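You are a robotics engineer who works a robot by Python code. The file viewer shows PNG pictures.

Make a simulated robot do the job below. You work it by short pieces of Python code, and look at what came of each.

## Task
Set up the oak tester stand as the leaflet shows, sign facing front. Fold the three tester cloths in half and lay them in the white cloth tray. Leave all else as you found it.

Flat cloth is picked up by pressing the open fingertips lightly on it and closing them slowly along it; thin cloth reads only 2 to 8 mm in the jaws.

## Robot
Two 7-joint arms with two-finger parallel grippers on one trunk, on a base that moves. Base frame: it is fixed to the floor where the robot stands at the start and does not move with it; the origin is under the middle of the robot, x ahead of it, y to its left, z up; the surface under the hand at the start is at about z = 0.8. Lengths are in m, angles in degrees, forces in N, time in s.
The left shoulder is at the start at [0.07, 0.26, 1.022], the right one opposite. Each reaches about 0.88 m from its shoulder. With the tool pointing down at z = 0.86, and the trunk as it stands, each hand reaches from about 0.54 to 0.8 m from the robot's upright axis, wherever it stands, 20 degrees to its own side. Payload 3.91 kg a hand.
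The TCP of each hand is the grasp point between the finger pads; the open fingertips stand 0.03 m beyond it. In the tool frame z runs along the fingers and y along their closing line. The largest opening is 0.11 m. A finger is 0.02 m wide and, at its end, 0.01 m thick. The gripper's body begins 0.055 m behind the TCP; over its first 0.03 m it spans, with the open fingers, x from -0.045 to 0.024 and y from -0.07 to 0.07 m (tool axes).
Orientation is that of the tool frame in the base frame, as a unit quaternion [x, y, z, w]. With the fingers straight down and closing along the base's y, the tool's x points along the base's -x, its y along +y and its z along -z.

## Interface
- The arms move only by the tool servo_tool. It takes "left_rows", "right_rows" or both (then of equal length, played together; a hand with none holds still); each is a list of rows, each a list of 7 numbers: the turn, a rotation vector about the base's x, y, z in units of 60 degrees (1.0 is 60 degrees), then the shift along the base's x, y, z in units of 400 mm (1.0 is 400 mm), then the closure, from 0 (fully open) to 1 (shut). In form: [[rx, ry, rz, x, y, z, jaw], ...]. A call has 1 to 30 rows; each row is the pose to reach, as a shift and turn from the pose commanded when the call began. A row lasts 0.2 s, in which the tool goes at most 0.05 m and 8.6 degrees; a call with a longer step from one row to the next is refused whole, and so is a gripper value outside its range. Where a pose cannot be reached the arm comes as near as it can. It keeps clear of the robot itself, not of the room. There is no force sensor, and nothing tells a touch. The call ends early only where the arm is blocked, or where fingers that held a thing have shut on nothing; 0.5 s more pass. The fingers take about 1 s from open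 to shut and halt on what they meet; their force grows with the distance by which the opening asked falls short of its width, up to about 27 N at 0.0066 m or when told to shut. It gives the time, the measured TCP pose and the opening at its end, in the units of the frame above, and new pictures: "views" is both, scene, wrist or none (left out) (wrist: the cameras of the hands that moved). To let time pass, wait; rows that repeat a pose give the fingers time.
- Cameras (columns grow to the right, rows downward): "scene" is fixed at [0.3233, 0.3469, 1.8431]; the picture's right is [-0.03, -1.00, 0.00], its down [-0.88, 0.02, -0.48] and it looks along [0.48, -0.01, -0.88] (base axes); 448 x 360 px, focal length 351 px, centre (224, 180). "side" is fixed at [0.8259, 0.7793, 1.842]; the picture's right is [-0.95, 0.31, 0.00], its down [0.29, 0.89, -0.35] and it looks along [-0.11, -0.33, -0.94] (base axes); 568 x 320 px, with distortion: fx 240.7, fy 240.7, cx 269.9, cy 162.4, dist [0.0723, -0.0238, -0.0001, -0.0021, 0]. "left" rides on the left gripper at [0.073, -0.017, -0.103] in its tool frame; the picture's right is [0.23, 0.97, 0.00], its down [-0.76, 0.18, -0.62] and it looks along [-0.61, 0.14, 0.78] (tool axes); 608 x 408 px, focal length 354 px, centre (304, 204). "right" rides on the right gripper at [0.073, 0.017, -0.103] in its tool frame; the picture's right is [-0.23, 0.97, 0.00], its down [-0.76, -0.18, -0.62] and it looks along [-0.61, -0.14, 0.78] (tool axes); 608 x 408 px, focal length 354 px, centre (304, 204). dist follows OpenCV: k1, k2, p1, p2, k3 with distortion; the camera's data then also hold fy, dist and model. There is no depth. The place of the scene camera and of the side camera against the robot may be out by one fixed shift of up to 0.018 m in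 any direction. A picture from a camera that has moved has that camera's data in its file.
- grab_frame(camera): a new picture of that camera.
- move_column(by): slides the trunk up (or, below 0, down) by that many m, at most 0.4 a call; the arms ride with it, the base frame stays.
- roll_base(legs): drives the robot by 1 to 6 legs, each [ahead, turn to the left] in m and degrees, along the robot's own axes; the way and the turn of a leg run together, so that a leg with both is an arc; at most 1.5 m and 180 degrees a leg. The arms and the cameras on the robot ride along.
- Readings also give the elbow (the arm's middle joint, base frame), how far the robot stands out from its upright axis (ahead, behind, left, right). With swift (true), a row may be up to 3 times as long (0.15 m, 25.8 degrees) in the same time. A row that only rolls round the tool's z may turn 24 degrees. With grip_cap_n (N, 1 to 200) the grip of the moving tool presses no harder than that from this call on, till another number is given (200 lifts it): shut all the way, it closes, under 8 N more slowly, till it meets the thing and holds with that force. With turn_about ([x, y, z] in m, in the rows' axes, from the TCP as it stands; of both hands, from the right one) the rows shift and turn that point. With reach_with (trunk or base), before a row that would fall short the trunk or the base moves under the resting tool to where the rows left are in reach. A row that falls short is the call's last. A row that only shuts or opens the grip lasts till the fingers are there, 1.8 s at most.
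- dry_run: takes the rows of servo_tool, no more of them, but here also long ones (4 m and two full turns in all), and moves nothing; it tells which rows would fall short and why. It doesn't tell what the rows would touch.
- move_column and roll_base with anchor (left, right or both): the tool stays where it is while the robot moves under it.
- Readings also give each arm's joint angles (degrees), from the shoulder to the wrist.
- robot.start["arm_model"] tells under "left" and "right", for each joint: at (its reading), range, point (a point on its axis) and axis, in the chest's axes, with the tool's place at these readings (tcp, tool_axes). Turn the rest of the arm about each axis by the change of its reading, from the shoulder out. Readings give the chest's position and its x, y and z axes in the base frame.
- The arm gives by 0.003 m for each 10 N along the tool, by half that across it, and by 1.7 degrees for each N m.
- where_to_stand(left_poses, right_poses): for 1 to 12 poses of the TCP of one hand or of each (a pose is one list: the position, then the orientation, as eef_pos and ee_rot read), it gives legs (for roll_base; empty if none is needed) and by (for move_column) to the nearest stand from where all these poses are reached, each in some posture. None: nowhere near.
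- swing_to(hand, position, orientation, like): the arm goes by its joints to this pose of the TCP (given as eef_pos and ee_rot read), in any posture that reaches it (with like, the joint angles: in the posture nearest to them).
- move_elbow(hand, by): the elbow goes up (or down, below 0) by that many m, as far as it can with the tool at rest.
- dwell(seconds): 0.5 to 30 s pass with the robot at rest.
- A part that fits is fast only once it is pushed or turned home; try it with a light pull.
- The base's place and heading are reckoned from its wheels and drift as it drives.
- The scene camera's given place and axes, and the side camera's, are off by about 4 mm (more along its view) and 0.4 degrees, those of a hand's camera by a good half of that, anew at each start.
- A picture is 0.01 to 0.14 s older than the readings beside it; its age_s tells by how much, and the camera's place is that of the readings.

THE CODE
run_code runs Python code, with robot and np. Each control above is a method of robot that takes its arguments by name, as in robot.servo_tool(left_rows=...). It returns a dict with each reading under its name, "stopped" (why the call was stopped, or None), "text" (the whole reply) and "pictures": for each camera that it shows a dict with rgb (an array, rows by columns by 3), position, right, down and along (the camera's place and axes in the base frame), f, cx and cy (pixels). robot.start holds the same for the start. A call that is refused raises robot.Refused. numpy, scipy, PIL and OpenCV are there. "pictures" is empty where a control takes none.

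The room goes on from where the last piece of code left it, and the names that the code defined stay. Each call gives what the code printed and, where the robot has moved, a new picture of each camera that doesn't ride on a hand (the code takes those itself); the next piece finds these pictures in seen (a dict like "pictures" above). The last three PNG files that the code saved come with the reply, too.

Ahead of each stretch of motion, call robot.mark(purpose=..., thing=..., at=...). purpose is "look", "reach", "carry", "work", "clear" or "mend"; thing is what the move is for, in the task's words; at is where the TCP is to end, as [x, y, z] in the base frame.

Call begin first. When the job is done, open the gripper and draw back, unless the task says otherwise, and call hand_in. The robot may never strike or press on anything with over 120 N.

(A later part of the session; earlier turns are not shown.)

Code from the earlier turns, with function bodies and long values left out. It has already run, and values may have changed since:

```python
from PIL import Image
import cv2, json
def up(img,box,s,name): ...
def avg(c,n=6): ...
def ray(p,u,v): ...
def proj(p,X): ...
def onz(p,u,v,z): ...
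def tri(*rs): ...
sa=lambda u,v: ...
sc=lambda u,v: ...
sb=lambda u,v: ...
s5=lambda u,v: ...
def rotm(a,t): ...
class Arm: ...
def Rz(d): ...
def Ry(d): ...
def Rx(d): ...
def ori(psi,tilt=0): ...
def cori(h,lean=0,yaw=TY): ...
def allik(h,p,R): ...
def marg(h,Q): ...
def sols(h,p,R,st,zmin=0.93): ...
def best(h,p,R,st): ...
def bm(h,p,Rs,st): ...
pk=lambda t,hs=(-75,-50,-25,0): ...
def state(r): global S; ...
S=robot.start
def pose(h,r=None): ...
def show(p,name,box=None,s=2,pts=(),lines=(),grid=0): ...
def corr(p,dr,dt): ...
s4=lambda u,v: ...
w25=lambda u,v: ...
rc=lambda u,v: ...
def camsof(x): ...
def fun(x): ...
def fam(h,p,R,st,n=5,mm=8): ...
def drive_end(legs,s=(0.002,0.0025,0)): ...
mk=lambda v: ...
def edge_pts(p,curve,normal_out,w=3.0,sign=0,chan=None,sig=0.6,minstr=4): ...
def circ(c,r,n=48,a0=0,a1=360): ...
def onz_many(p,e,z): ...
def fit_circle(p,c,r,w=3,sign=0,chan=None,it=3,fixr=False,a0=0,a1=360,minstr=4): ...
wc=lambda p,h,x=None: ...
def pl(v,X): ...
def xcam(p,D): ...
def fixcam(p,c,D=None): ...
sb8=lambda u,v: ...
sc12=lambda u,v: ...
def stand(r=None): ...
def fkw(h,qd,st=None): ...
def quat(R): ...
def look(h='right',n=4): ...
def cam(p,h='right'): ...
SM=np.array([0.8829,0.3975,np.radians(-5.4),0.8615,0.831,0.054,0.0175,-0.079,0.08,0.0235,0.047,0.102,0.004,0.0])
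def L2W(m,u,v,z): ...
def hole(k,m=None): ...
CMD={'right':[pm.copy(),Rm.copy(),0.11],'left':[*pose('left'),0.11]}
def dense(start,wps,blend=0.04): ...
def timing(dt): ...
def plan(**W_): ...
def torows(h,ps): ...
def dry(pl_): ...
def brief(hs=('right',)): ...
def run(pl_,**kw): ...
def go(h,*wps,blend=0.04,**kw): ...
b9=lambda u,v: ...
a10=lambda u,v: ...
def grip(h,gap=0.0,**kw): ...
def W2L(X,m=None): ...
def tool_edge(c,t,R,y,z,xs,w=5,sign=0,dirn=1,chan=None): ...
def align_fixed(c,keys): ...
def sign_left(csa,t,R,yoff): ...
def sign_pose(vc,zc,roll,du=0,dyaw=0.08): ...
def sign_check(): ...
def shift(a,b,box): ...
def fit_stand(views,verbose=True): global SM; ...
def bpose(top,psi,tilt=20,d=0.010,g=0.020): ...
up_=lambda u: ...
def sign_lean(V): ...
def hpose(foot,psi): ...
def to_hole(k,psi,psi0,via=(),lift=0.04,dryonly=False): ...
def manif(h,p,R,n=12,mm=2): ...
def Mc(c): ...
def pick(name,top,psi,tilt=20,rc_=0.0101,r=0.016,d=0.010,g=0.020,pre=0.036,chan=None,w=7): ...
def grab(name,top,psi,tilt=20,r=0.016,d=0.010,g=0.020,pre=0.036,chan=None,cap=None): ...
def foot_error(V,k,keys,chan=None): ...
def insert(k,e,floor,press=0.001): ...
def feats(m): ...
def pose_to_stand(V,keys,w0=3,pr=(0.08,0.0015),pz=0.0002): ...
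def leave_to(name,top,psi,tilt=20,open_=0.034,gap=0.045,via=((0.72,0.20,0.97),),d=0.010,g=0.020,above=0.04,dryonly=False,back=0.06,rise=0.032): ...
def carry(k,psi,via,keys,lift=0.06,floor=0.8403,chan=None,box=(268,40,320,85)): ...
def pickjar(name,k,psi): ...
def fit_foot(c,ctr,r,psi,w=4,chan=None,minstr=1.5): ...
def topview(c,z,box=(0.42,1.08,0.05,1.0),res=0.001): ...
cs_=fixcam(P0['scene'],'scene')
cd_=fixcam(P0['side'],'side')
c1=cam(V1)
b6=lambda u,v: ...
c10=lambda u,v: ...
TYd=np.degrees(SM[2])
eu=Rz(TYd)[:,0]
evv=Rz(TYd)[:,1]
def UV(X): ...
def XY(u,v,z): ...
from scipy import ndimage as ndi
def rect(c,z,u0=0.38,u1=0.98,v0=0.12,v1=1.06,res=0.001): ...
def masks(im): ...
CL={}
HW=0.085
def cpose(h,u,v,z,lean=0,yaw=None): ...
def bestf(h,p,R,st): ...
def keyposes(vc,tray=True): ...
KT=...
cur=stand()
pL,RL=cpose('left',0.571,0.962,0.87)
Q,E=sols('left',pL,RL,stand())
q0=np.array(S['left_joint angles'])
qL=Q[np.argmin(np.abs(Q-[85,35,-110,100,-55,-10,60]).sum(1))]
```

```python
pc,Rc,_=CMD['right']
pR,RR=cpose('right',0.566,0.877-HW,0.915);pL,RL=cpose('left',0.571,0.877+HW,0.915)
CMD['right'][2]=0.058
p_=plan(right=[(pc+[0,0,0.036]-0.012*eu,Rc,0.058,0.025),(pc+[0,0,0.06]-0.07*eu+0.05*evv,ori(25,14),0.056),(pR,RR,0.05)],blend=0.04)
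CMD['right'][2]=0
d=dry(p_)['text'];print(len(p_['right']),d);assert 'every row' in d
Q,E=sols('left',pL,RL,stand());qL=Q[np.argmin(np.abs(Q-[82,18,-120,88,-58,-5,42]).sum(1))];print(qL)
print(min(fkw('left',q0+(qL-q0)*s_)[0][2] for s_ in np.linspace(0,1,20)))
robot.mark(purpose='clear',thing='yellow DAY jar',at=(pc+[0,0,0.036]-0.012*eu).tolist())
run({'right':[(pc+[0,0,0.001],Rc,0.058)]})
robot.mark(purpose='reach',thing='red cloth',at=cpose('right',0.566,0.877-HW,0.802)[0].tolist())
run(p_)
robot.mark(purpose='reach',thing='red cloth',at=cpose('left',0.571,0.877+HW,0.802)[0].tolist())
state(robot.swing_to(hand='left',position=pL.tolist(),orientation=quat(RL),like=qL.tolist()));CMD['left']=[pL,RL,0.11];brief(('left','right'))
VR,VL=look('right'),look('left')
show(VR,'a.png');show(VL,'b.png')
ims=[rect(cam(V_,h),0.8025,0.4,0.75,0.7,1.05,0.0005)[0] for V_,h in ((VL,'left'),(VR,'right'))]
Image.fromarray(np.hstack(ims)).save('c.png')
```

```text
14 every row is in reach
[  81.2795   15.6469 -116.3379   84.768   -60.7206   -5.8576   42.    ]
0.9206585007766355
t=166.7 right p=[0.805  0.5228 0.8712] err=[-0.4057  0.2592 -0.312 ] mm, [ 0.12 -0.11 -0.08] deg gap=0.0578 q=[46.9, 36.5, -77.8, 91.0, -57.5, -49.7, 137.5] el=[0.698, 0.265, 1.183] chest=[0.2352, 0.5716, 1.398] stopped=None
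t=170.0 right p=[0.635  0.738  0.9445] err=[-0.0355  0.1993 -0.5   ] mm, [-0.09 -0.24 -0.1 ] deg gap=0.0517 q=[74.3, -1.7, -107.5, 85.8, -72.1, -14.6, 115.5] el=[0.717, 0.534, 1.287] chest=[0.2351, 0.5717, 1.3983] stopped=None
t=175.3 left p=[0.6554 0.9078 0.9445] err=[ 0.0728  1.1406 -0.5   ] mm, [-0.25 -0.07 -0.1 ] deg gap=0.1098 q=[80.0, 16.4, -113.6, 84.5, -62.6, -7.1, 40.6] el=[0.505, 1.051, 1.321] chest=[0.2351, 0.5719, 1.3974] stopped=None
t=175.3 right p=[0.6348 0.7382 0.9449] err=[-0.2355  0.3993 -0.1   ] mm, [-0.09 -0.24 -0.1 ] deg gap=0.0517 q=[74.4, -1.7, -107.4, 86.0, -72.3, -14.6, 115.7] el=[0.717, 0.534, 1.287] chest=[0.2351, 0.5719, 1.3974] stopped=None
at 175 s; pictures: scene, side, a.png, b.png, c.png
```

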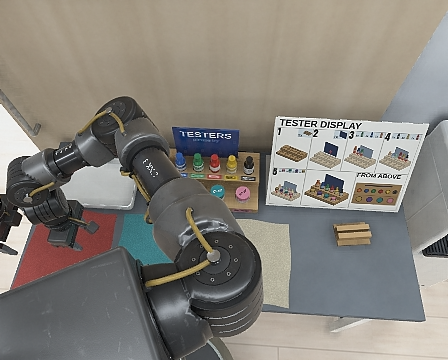

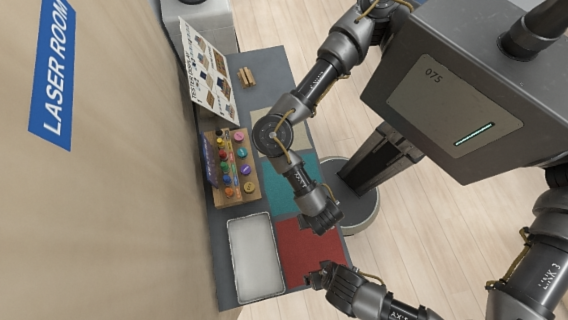

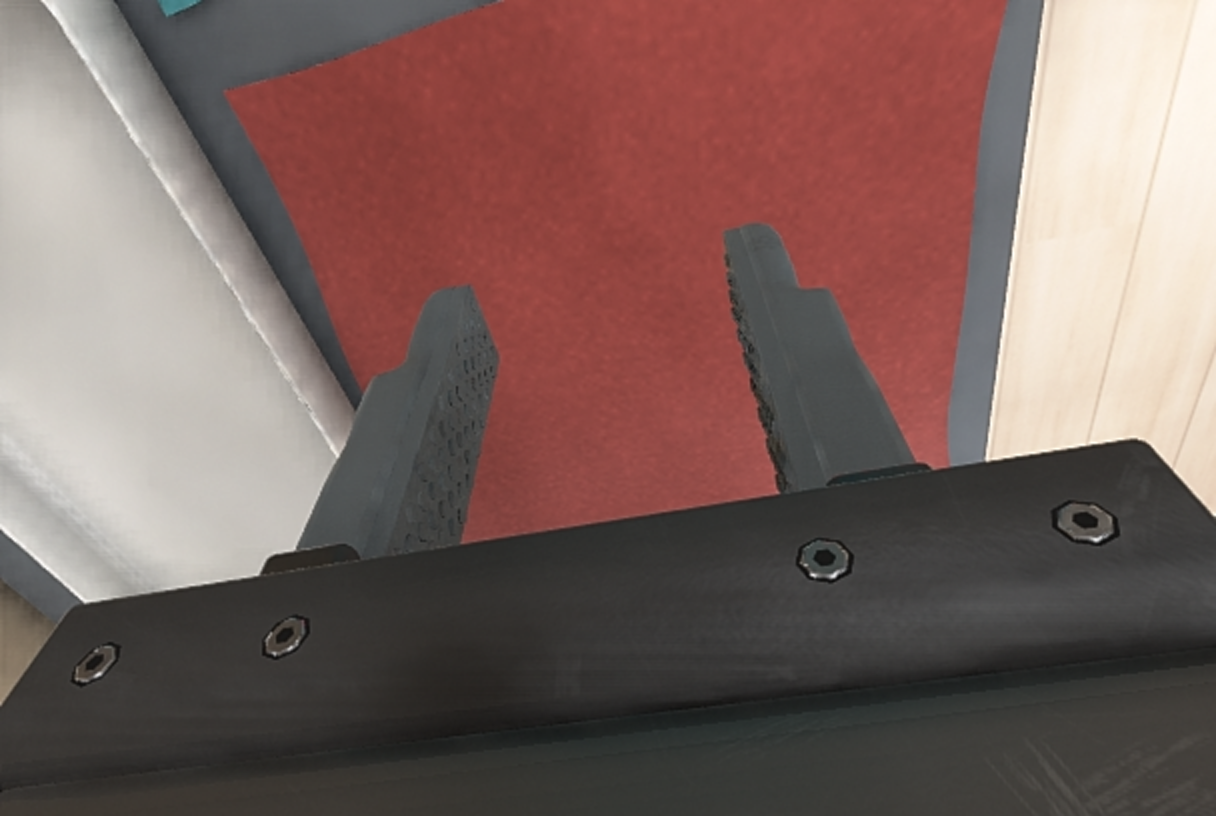

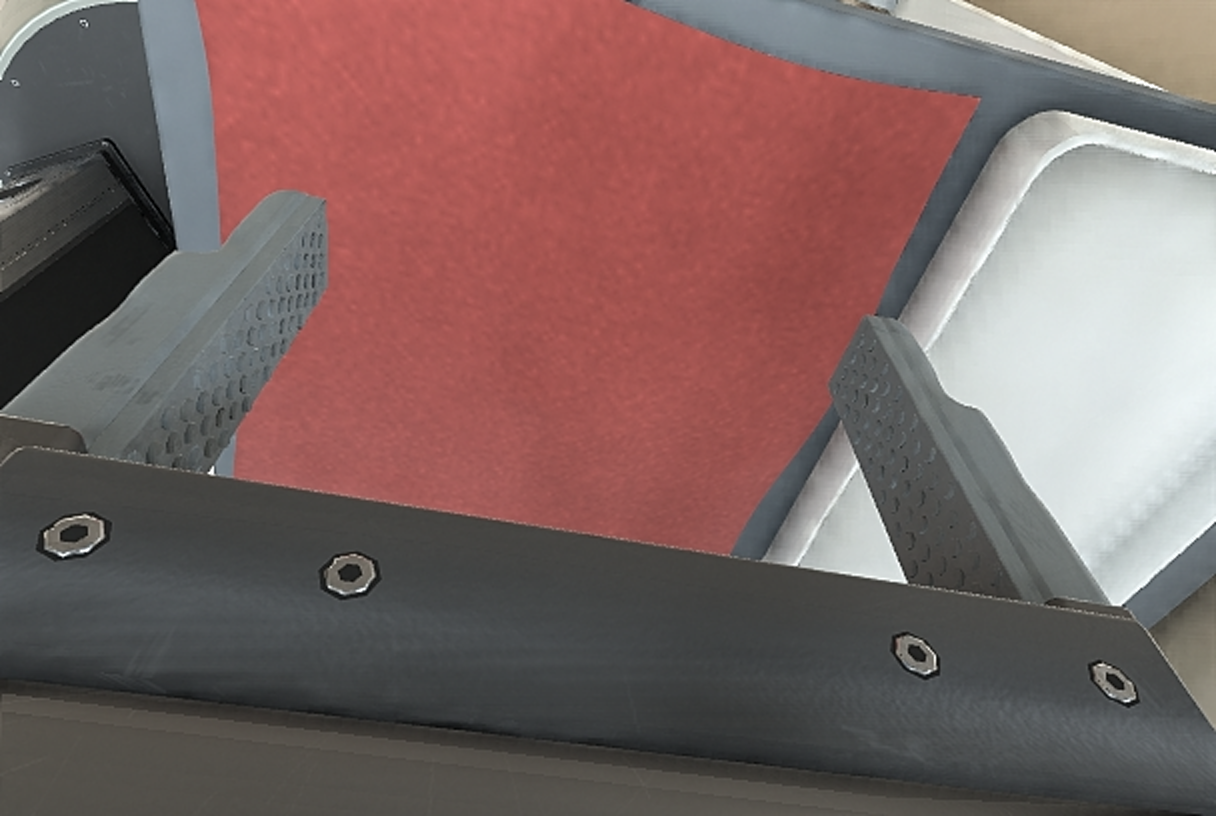

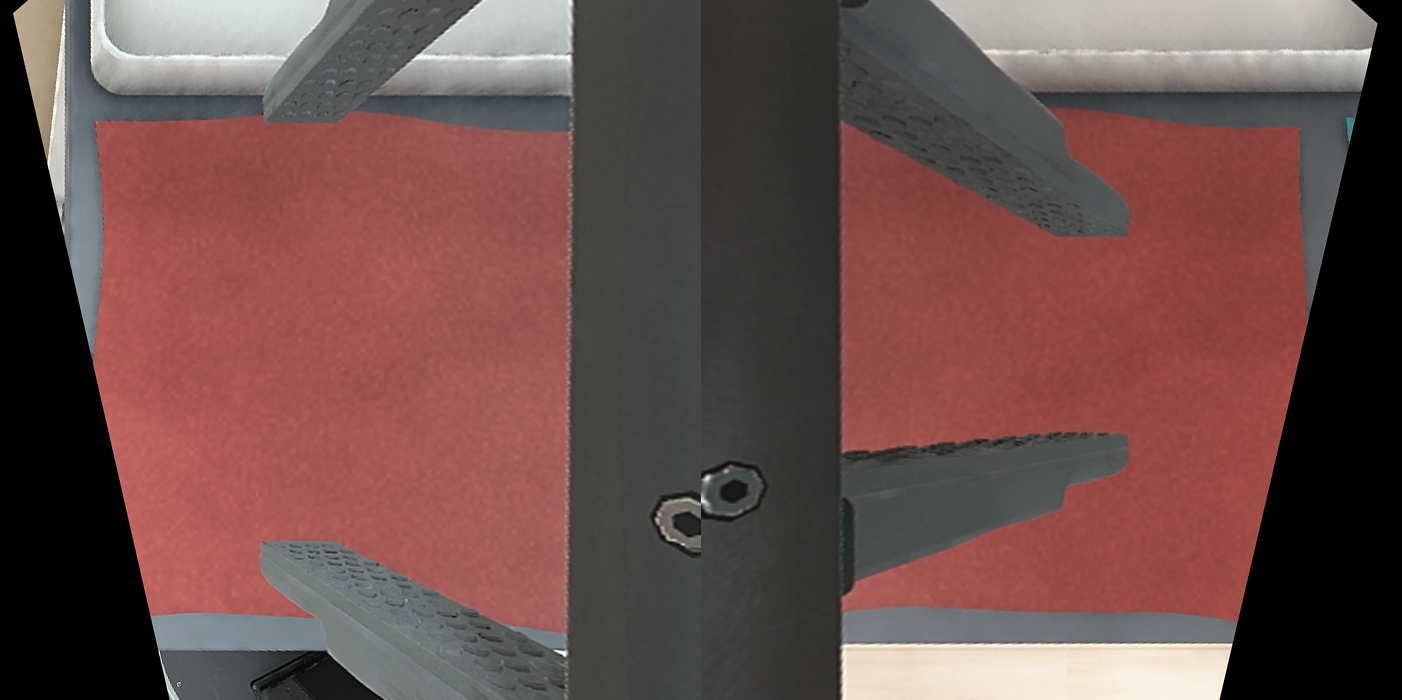

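```python
HS_=('right','left')
def both(wp,blend=0.03,dryonly=False,**kw):
    """wp: list of dict h->(u,v,z,lean), gap, speed"""
    W_={h:[(*cpose(h,*w[0][h]),w[1],w[2]) for w in wp] for h in HS_}
    p_=plan(blend=blend,**W_);d=dry(p_)['text'];print(len(p_['right']),d)
    if dryonly: return 'every row' in d
    assert 'every row' in d
    return run(p_,**kw)
def pr2(uR,uL,vc,z,lean=0,hw=None): hw=hw or HW;return {'right':(uR,vc-hw,z,lean),'left':(uL,vc+hw,z,lean)}
uR,uL,vc=0.5637,0.567,0.877
both([(pr2(uR,uL,vc,0.815),0.05,0.035),(pr2(uR,uL,vc,0.8003),0.05,0.006)],blend=0.005)
def pics():
    global VR,VL
    VR,VL=look('right',3),look('left',3)
    a=np.hstack([VL['rgb'][:330][::-1,::-1],VR['rgb'][:330][::-1,::-1]]);Image.fromarray(cv2.resize(a,None,fx=1.3,fy=1.3,interpolation=cv2.INTER_CUBIC)).save('a.png')
    sd=avg('side',4);show(sd,'b.png',(200,140,370,320),5);return sd
pics();
```

```text
7 every row is in reach
t=177.5 right p=[0.6323 0.7385 0.8313] err=[-0.4449  0.4921  1.    ] mm, [-0.16  0.01 -0.02] deg gap=0.0498 q=[63.4, -5.5, -115.3, 66.6, -59.4, -15.8, 101.6] el=[0.678, 0.543, 1.218] chest=[0.2344, 0.5713, 1.3974] stopped=None
t=177.5 left p=[0.6509 0.9071 0.8313] err=[-0.4435  0.0803  1.    ] mm, [ 0.16 -0.01 -0.1 ] deg gap=0.0498 q=[67.9, 10.9, -117.9, 65.8, -52.6, -7.8, 30.0] el=[0.5, 1.011, 1.242] chest=[0.2344, 0.5713, 1.3974] stopped=None
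at 177 s; pictures: scene, side, a.png, b.png
```

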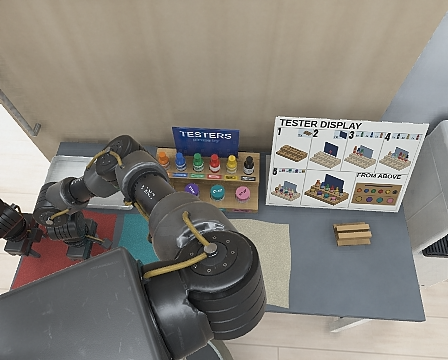

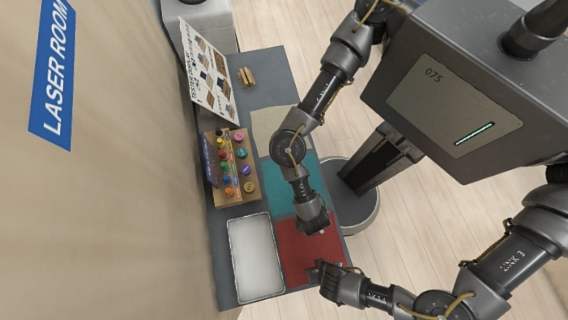

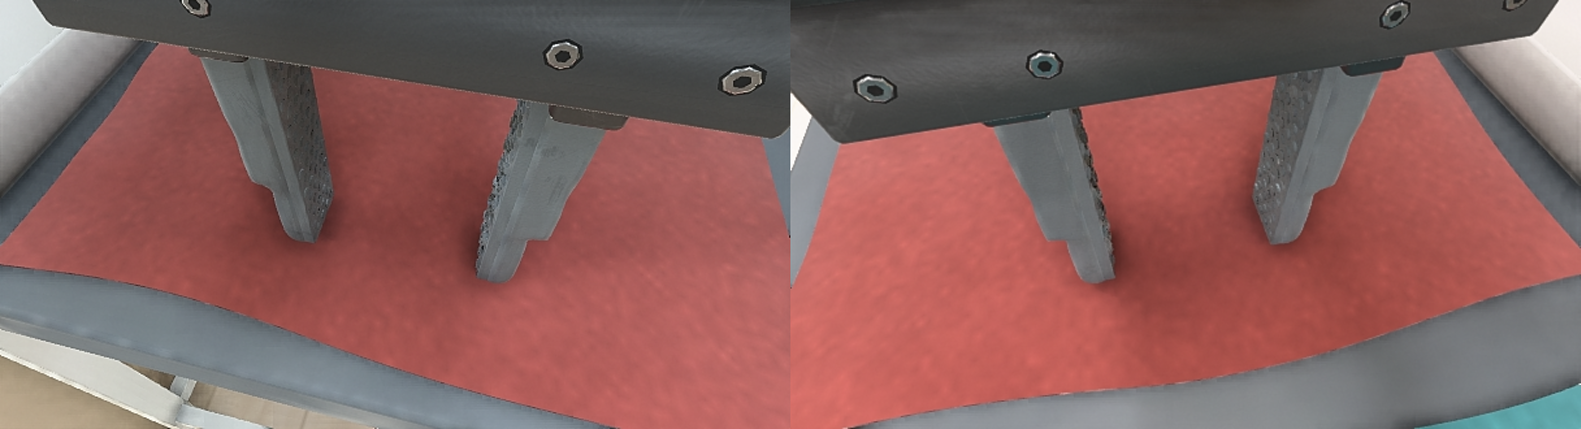

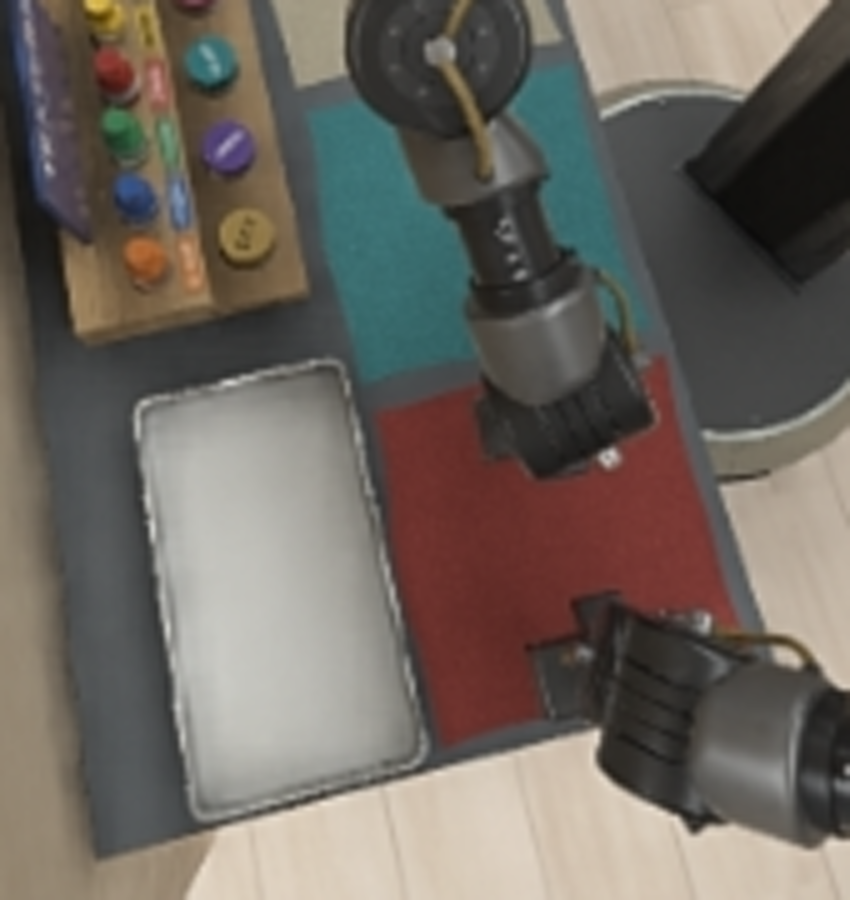

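```python
robot.mark(purpose='work',thing='red cloth',at=CMD['right'][0].tolist())
def pinch(gaps,dz=0.0):
    run({h:[(CMD[h][0]+[0,0,dz],CMD[h][1],g) for g in gaps] for h in HS_})
pinch([0.046,0.042,0.038,0.034,0.030],-0.0006)
pics();
```

```text
t=179.6 right p=[0.6323 0.7387 0.8313] err=[-0.4449  0.6921  1.6   ] mm, [ 0.16 -0.01 -0.1 ] deg gap=0.0293 q=[63.4, -5.4, -115.2, 66.7, -59.3, -15.9, 101.5] el=[0.678, 0.543, 1.218] chest=[0.2344, 0.5713, 1.3973] stopped=None
t=179.6 left p=[0.6505 0.907  0.8312] err=[-0.8435 -0.0197  1.5   ] mm, [ 0.   0.  -0.1] deg gap=0.0293 q=[67.9, 11.0, -117.8, 65.9, -52.5, -7.8, 29.9] el=[0.5, 1.012, 1.242] chest=[0.2344, 0.5713, 1.3973] stopped=None
at 180 s; pictures: scene, side, a.png, b.png
```

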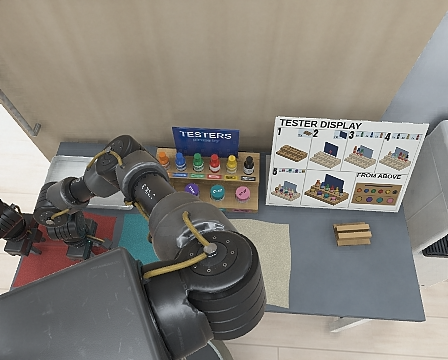

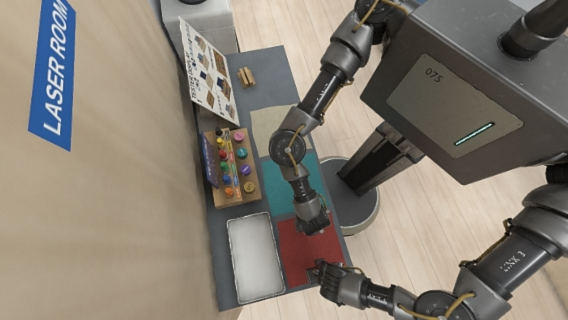

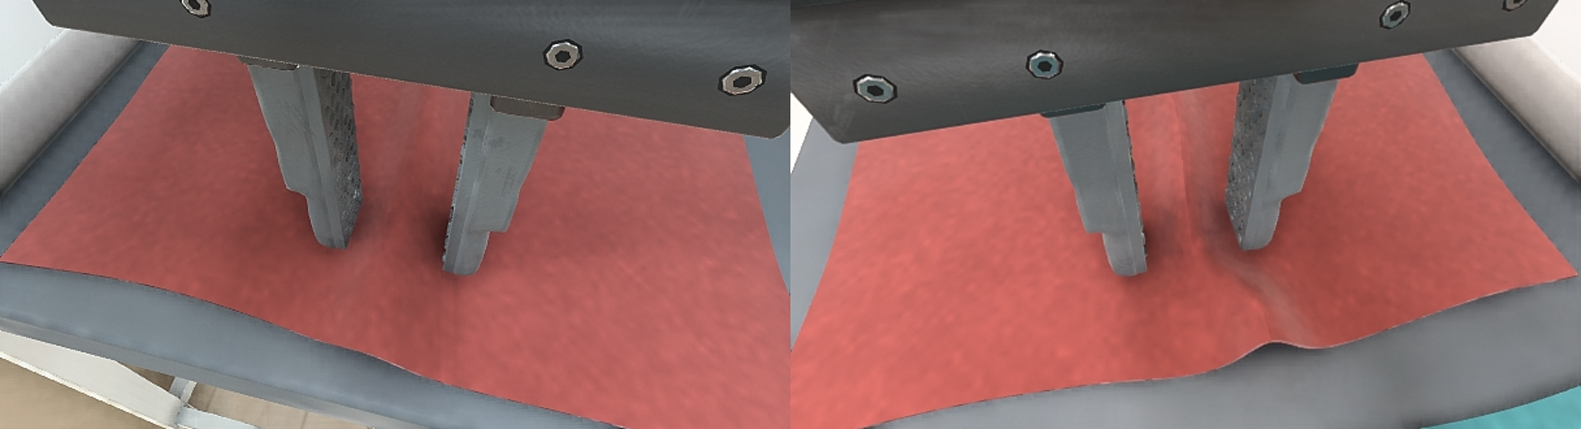

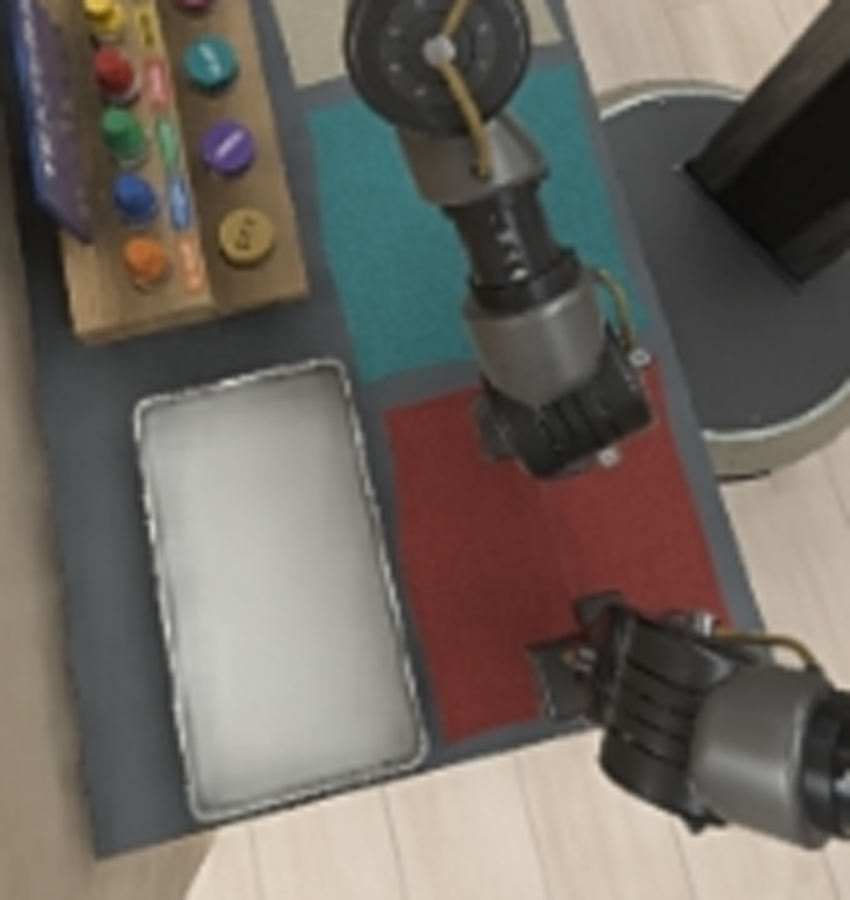

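```python
pinch([0.026,0.022,0.018,0.014,0.010,0.005,0.0,0.0],-0.0004)
pics();
```

```text
t=183.2 right p=[0.6327 0.7386 0.8312] err=[-0.0449  0.5921  1.9   ] mm, [ 0.08 -0.08 -0.1 ] deg gap=0.0023 q=[63.3, -5.3, -115.1, 66.8, -59.3, -16.1, 101.5] el=[0.679, 0.542, 1.218] chest=[0.2343, 0.5712, 1.3974] stopped=None
t=183.2 left p=[0.6514 0.9068 0.8312] err=[ 0.0565 -0.2197  1.9   ] mm, [-0.17 -0.15 -0.26] deg gap=0.0023 q=[67.8, 11.1, -117.7, 65.8, -52.3, -7.7, 29.6] el=[0.5, 1.012, 1.242] chest=[0.2343, 0.5712, 1.3974] stopped=None
at 183 s; pictures: scene, side, a.png, b.png
```

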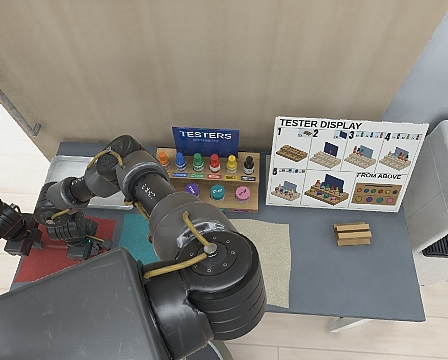

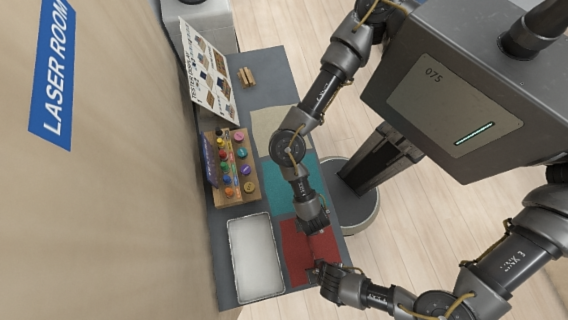

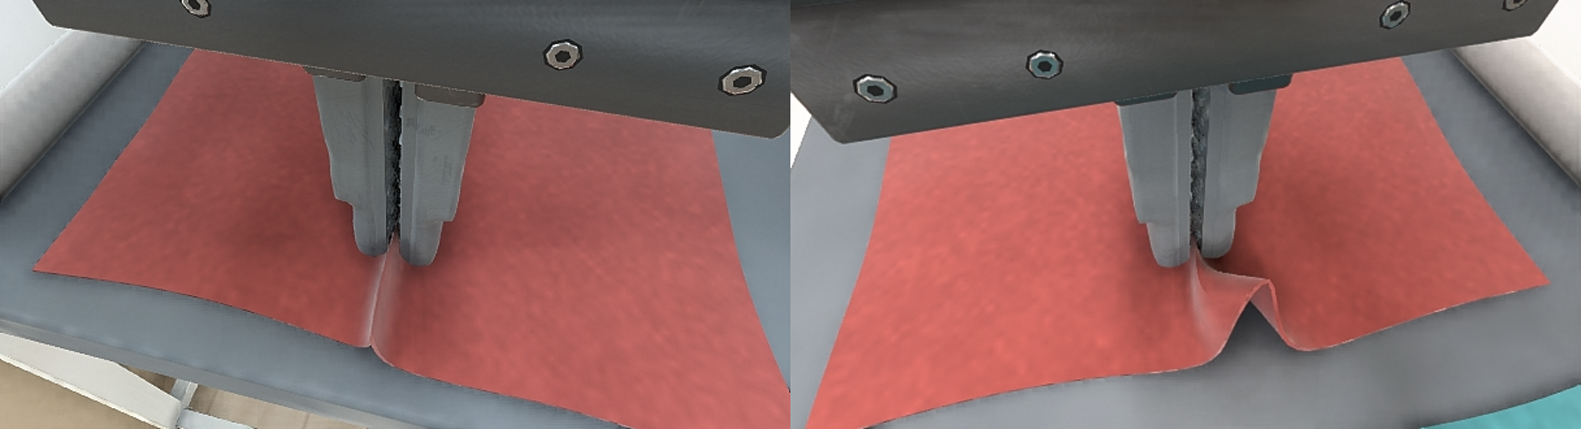

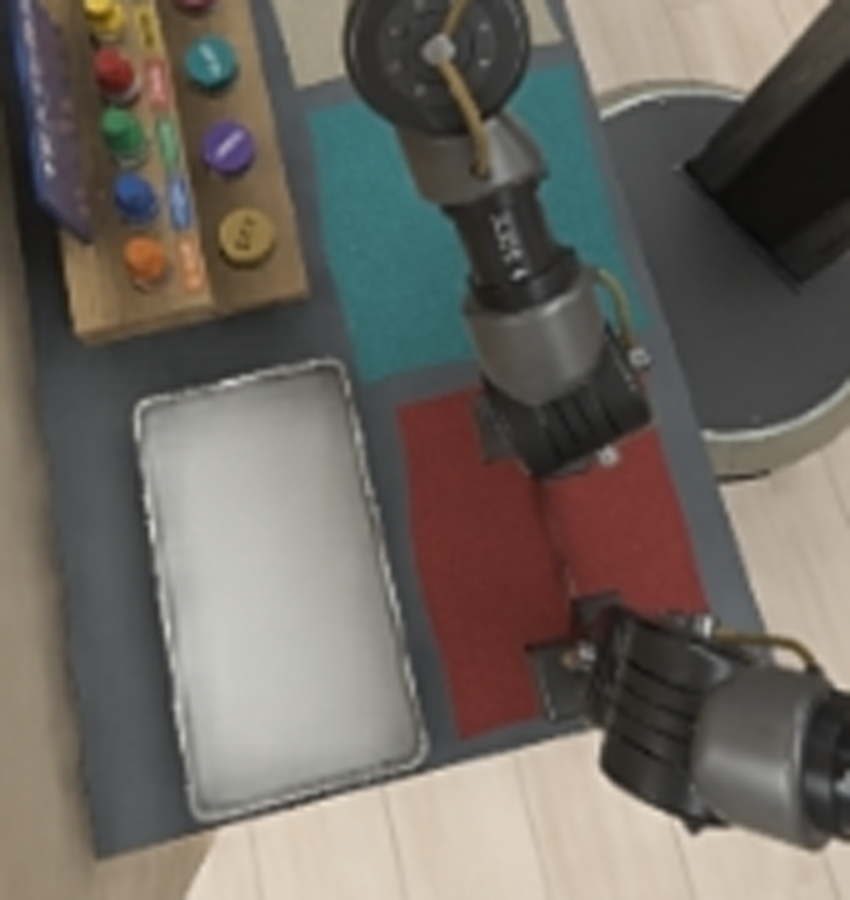

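```python
def halves(key,uR,uL,vc):
    for V_,h,u_,v_ in ((VR,'right',uR,vc-HW),(VL,'left',uL,vc+HW)):
        im,us,vs=rect(cam(V_,h),0.8022,0.40,0.74,vc-0.16,vc+0.16,0.0005);m=ndi.binary_opening(masks(im)[key],iterations=2)
        o=[]
        for dv in (-0.02,0,0.02):
            col=m[:,np.argmin(abs(vs-v_-dv))]
            if col.any(): o.append((round(us[col].max()-u_,4),round(u_-us[col].min(),4)))
        print(h,'far,near',o)
halves('red',uR,uL,vc)
VT=0.854
robot.mark(purpose='work',thing='red cloth',at=cpose('right',0.58,vc-HW,0.95)[0].tolist())
both([(pr2(uR,uL,vc,0.83),0,0.015),(pr2(uR+0.005,uL+0.005,vc,0.93,4),0,0.028),(pr2(0.64,0.641,0.868,0.965,12),0,0.028)],blend=0.03)
pics();
```

```text
right far,near [(np.float64(0.1038), np.float64(0.1047)), (np.float64(0.1043), np.float64(0.1022)), (np.float64(0.1068), np.float64(0.1002))]
left far,near [(np.float64(0.108), np.float64(0.1055)), (np.float64(0.108), np.float64(0.106)), (np.float64(0.1075), np.float64(0.1085))]
10 every row is in reach
t=185.7 right p=[0.7017 0.7234 0.9947] err=[-0.0121  0.6661  0.3556] mm, [-0.11 -0.02  0.02] deg gap=0.0023 q=[86.4, -1.6, -115.8, 91.2, -70.7, -14.5, 121.5] el=[0.732, 0.538, 1.36] chest=[0.2348, 0.572, 1.3971] stopped=None
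t=185.7 left p=[0.7177 0.8923 0.9947] err=[-0.3201  0.3472  0.3556] mm, [ 0.05 -0.2  -0.05] deg gap=0.0023 q=[84.0, 15.9, -110.4, 85.9, -58.6, -12.5, 41.1] el=[0.511, 1.05, 1.347] chest=[0.2348, 0.572, 1.3971] stopped=None
at 187 s; pictures: scene, side, a.png, b.png
```

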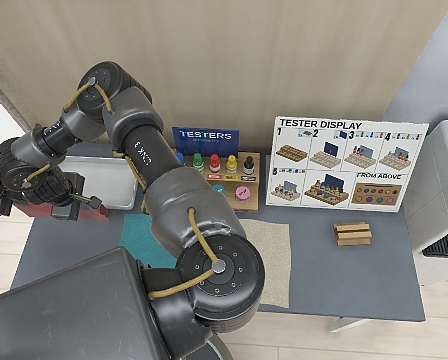

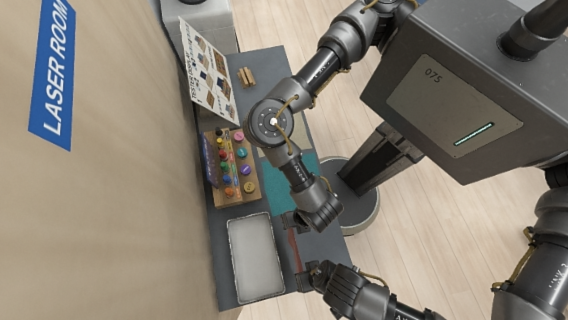

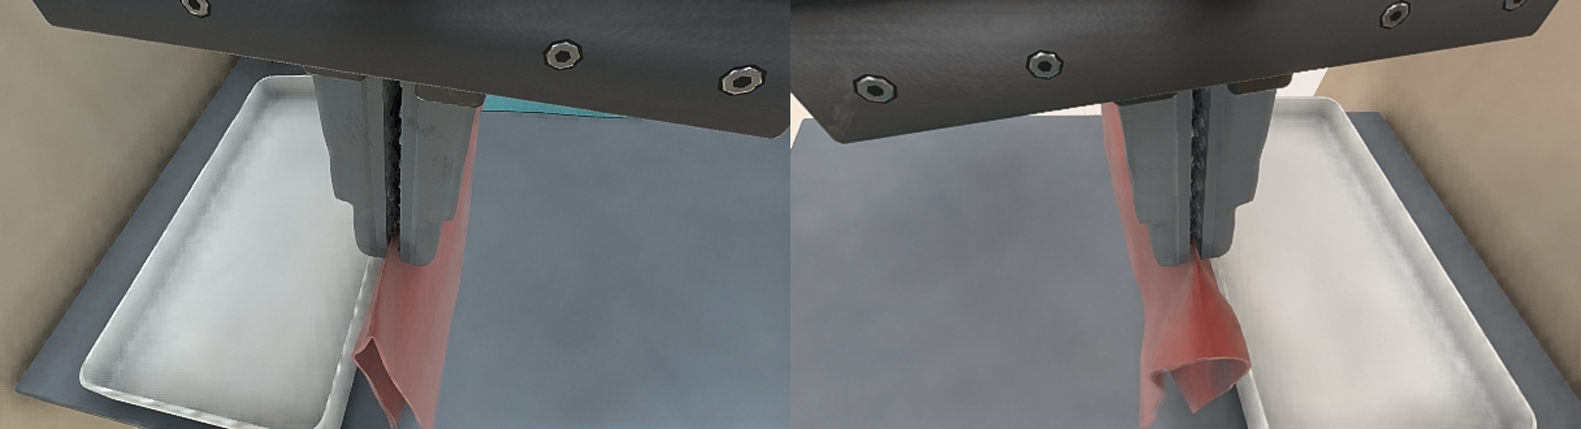

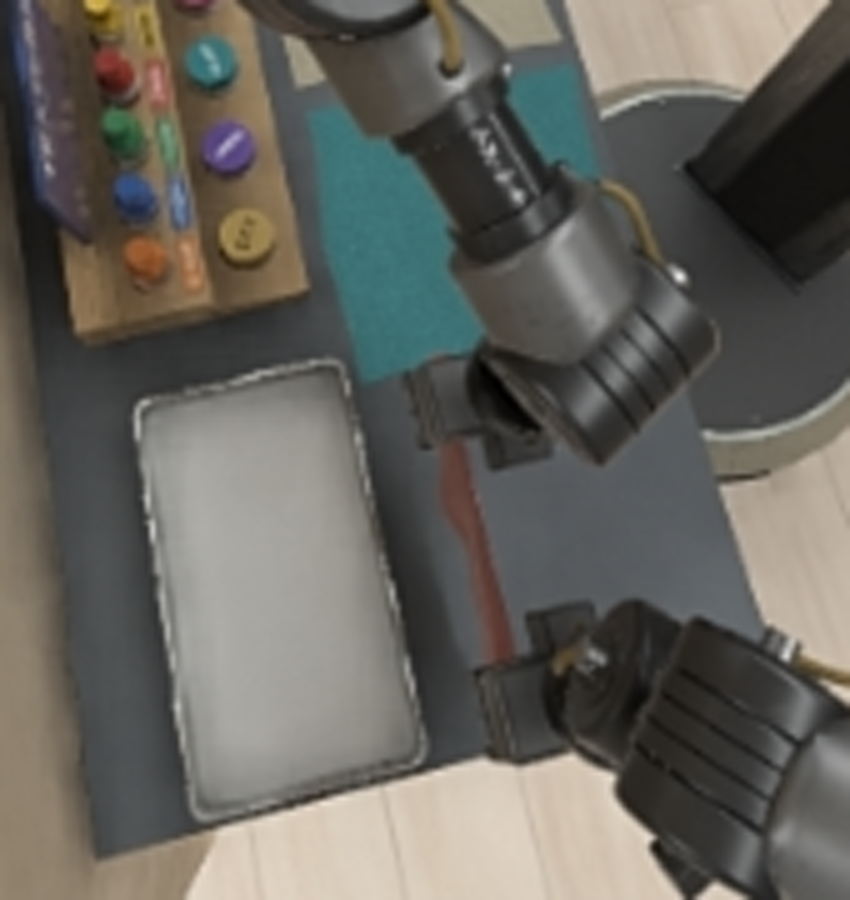

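```python
robot.mark(purpose='carry',thing='red cloth',at=cpose('right',0.748,VT-HW,0.818,38)[0].tolist())
wp=[(pr2(0.80,0.80,VT,0.96,28),0,0.035),(pr2(0.864,0.864,VT,0.945,35),0,0.025),(pr2(0.866,0.866,VT,0.922,35),0,0.012)]
wp2=[(pr2(0.842,0.842,VT,0.899,35),0,0.012),(pr2(0.775,0.775,VT,0.832,38),0,0.015),(pr2(0.748,0.748,VT,0.818,38),0,0.01)]
if both(wp+wp2,blend=0.02,dryonly=True):
    both(wp,blend=0.02);pics()
```

```text
23 every row is in reach
11 every row is in reach
t=189.5 right p=[0.9148 0.6896 0.9461] err=[ 0.1929  0.1772 -0.4746] mm, [ 0.13  0.23 -0.06] deg gap=0.0023 q=[78.7, 1.3, -123.5, 58.0, -55.2, -27.8, 90.2] el=[0.733, 0.515, 1.307] chest=[0.2354, 0.5713, 1.3978] stopped=None
t=189.5 left p=[0.9289 0.859  0.9469] err=[-1.0192  0.2682  0.3254] mm, [-0.11 -0.09  0.12] deg gap=0.0023 q=[69.2, -16.3, -144.8, 12.5, -18.5, 18.3, 41.2] el=[0.548, 0.85, 1.247] chest=[0.2354, 0.5713, 1.3978] stopped=None
at 190 s; pictures: scene, side, a.png, b.png
```

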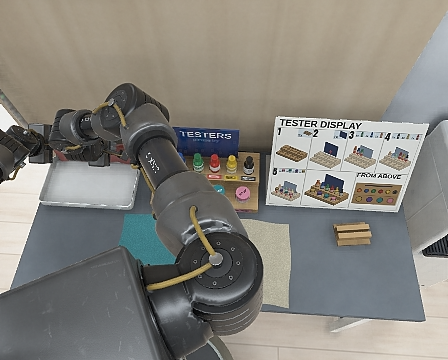

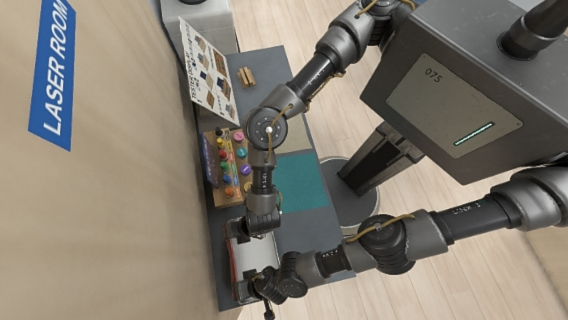

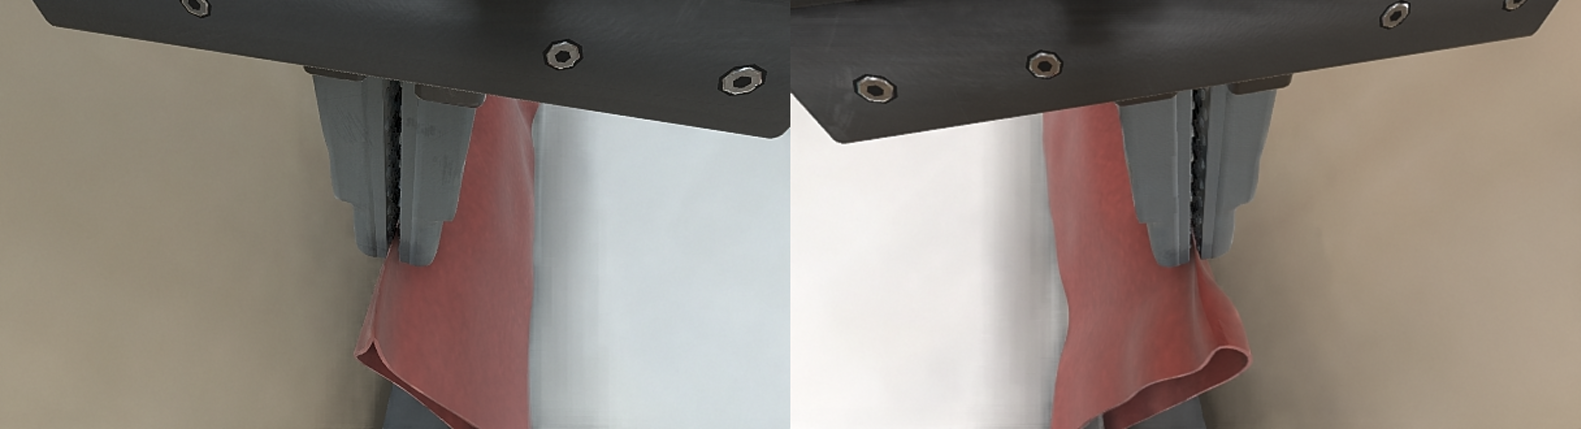

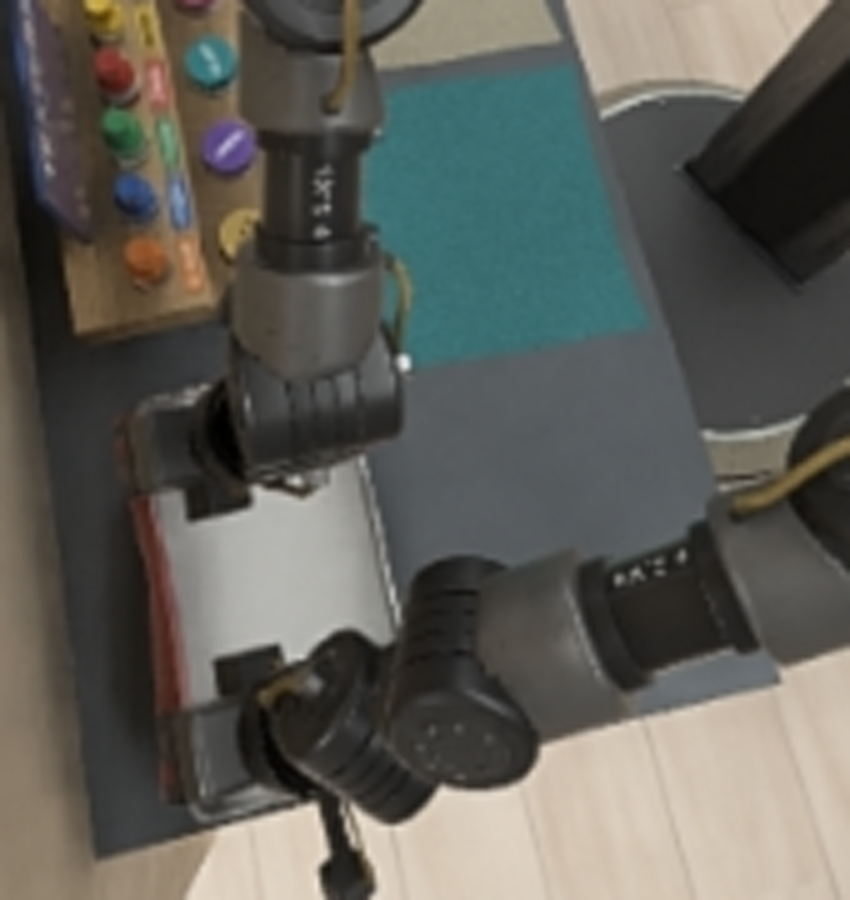

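```python
both([(pr2(0.842,0.842,VT,0.901,35),0,0.012),(pr2(0.805,0.805,VT,0.864,37),0,0.014)],blend=0.02);pics();
```

```text
8 every row is in reach
t=192.3 right p=[0.8531 0.6952 0.8873] err=[ 0.0886  0.2065 -0.6591] mm, [ 0.08 -0.16 -0.19] deg gap=0.0023 q=[71.4, -2.1, -124.8, 59.7, -55.6, -37.3, 96.7] el=[0.709, 0.529, 1.261] chest=[0.2353, 0.5716, 1.3979] stopped=None
t=192.3 left p=[0.8686 0.8644 0.8881] err=[0.2766 0.0975 0.1409] mm, [0.22 0.27 0.2 ] deg gap=0.0023 q=[68.4, -1.4, -123.4, 42.3, -18.8, -8.9, 24.6] el=[0.532, 0.938, 1.243] chest=[0.2353, 0.5716, 1.3979] stopped=None
at 192 s; pictures: scene, side, a.png, b.png
```

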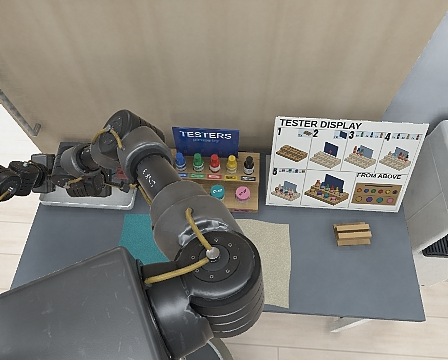

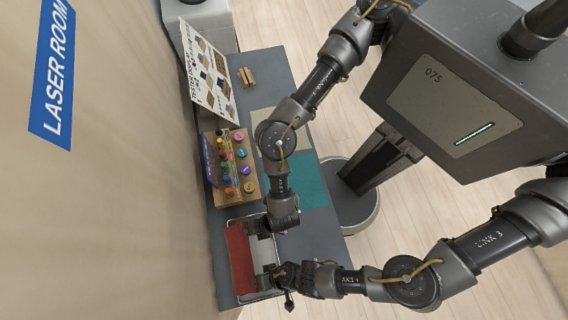

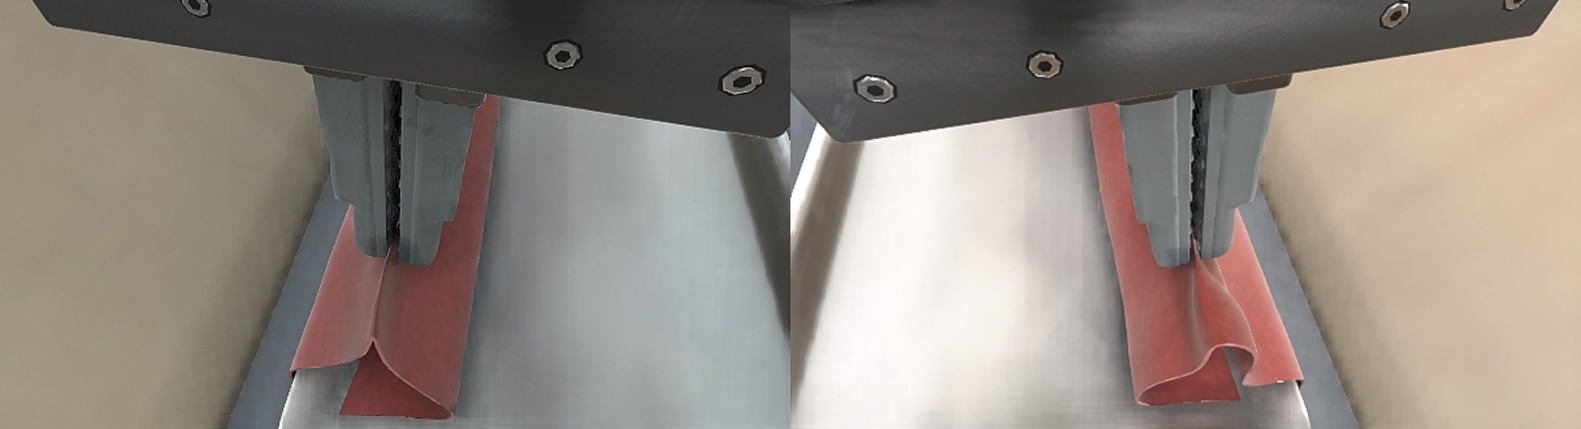

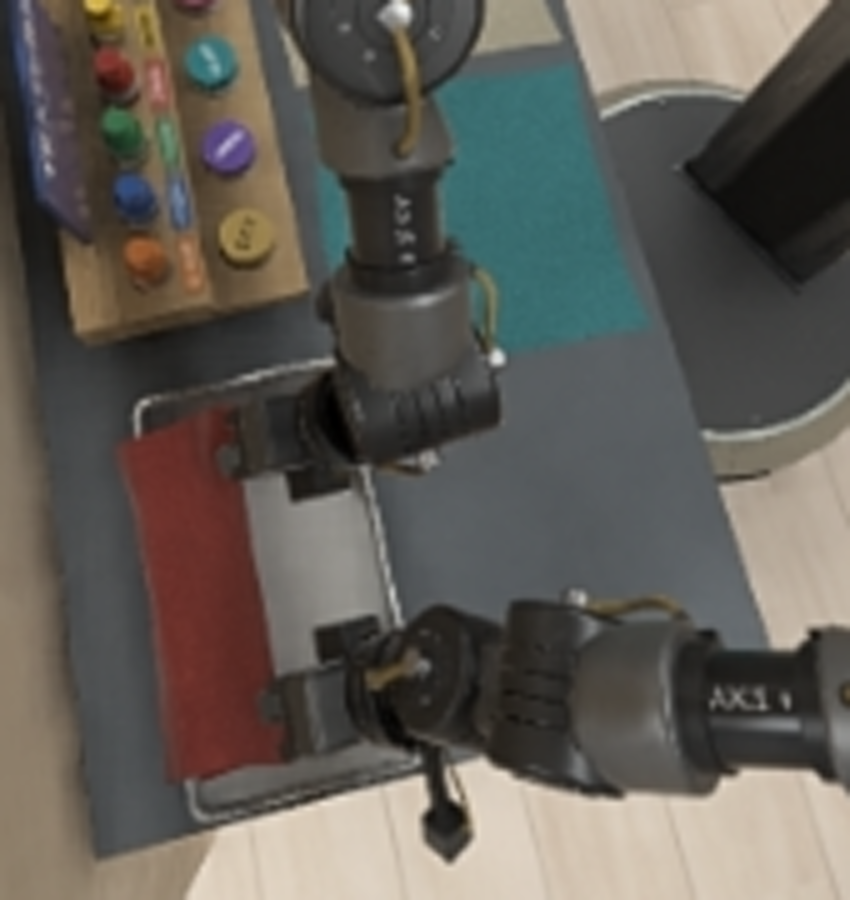

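```python
both([(pr2(0.775,0.775,VT,0.834,38),0,0.014),(pr2(0.748,0.748,VT,0.819,38),0,0.01)],blend=0.02);sd=pics()
Image.fromarray(rect(fixcam(sd,'side'),0.81,0.66,0.92,0.66,1.05,0.0004)[0]).save('c.png')
```

```text
8 every row is in reach
t=194.3 right p=[0.7956 0.7009 0.8419] err=[-0.2293  0.7351 -0.7403] mm, [ 0.26 -0.01 -0.06] deg gap=0.0023 q=[63.4, -4.6, -122.4, 58.3, -56.2, -46.0, 97.9] el=[0.681, 0.536, 1.216] chest=[0.2352, 0.5719, 1.3983] stopped=None
t=194.3 left p=[0.8112 0.8699 0.8425] err=[ 0.0586  0.4261 -0.1403] mm, [0.03 0.18 0.12] deg gap=0.0023 q=[63.5, 5.9, -121.8, 53.7, -12.2, -18.6, 19.7] el=[0.502, 0.977, 1.214] chest=[0.2352, 0.5719, 1.3983] stopped=None
at 194 s; pictures: scene, side, a.png, b.png, c.png
```

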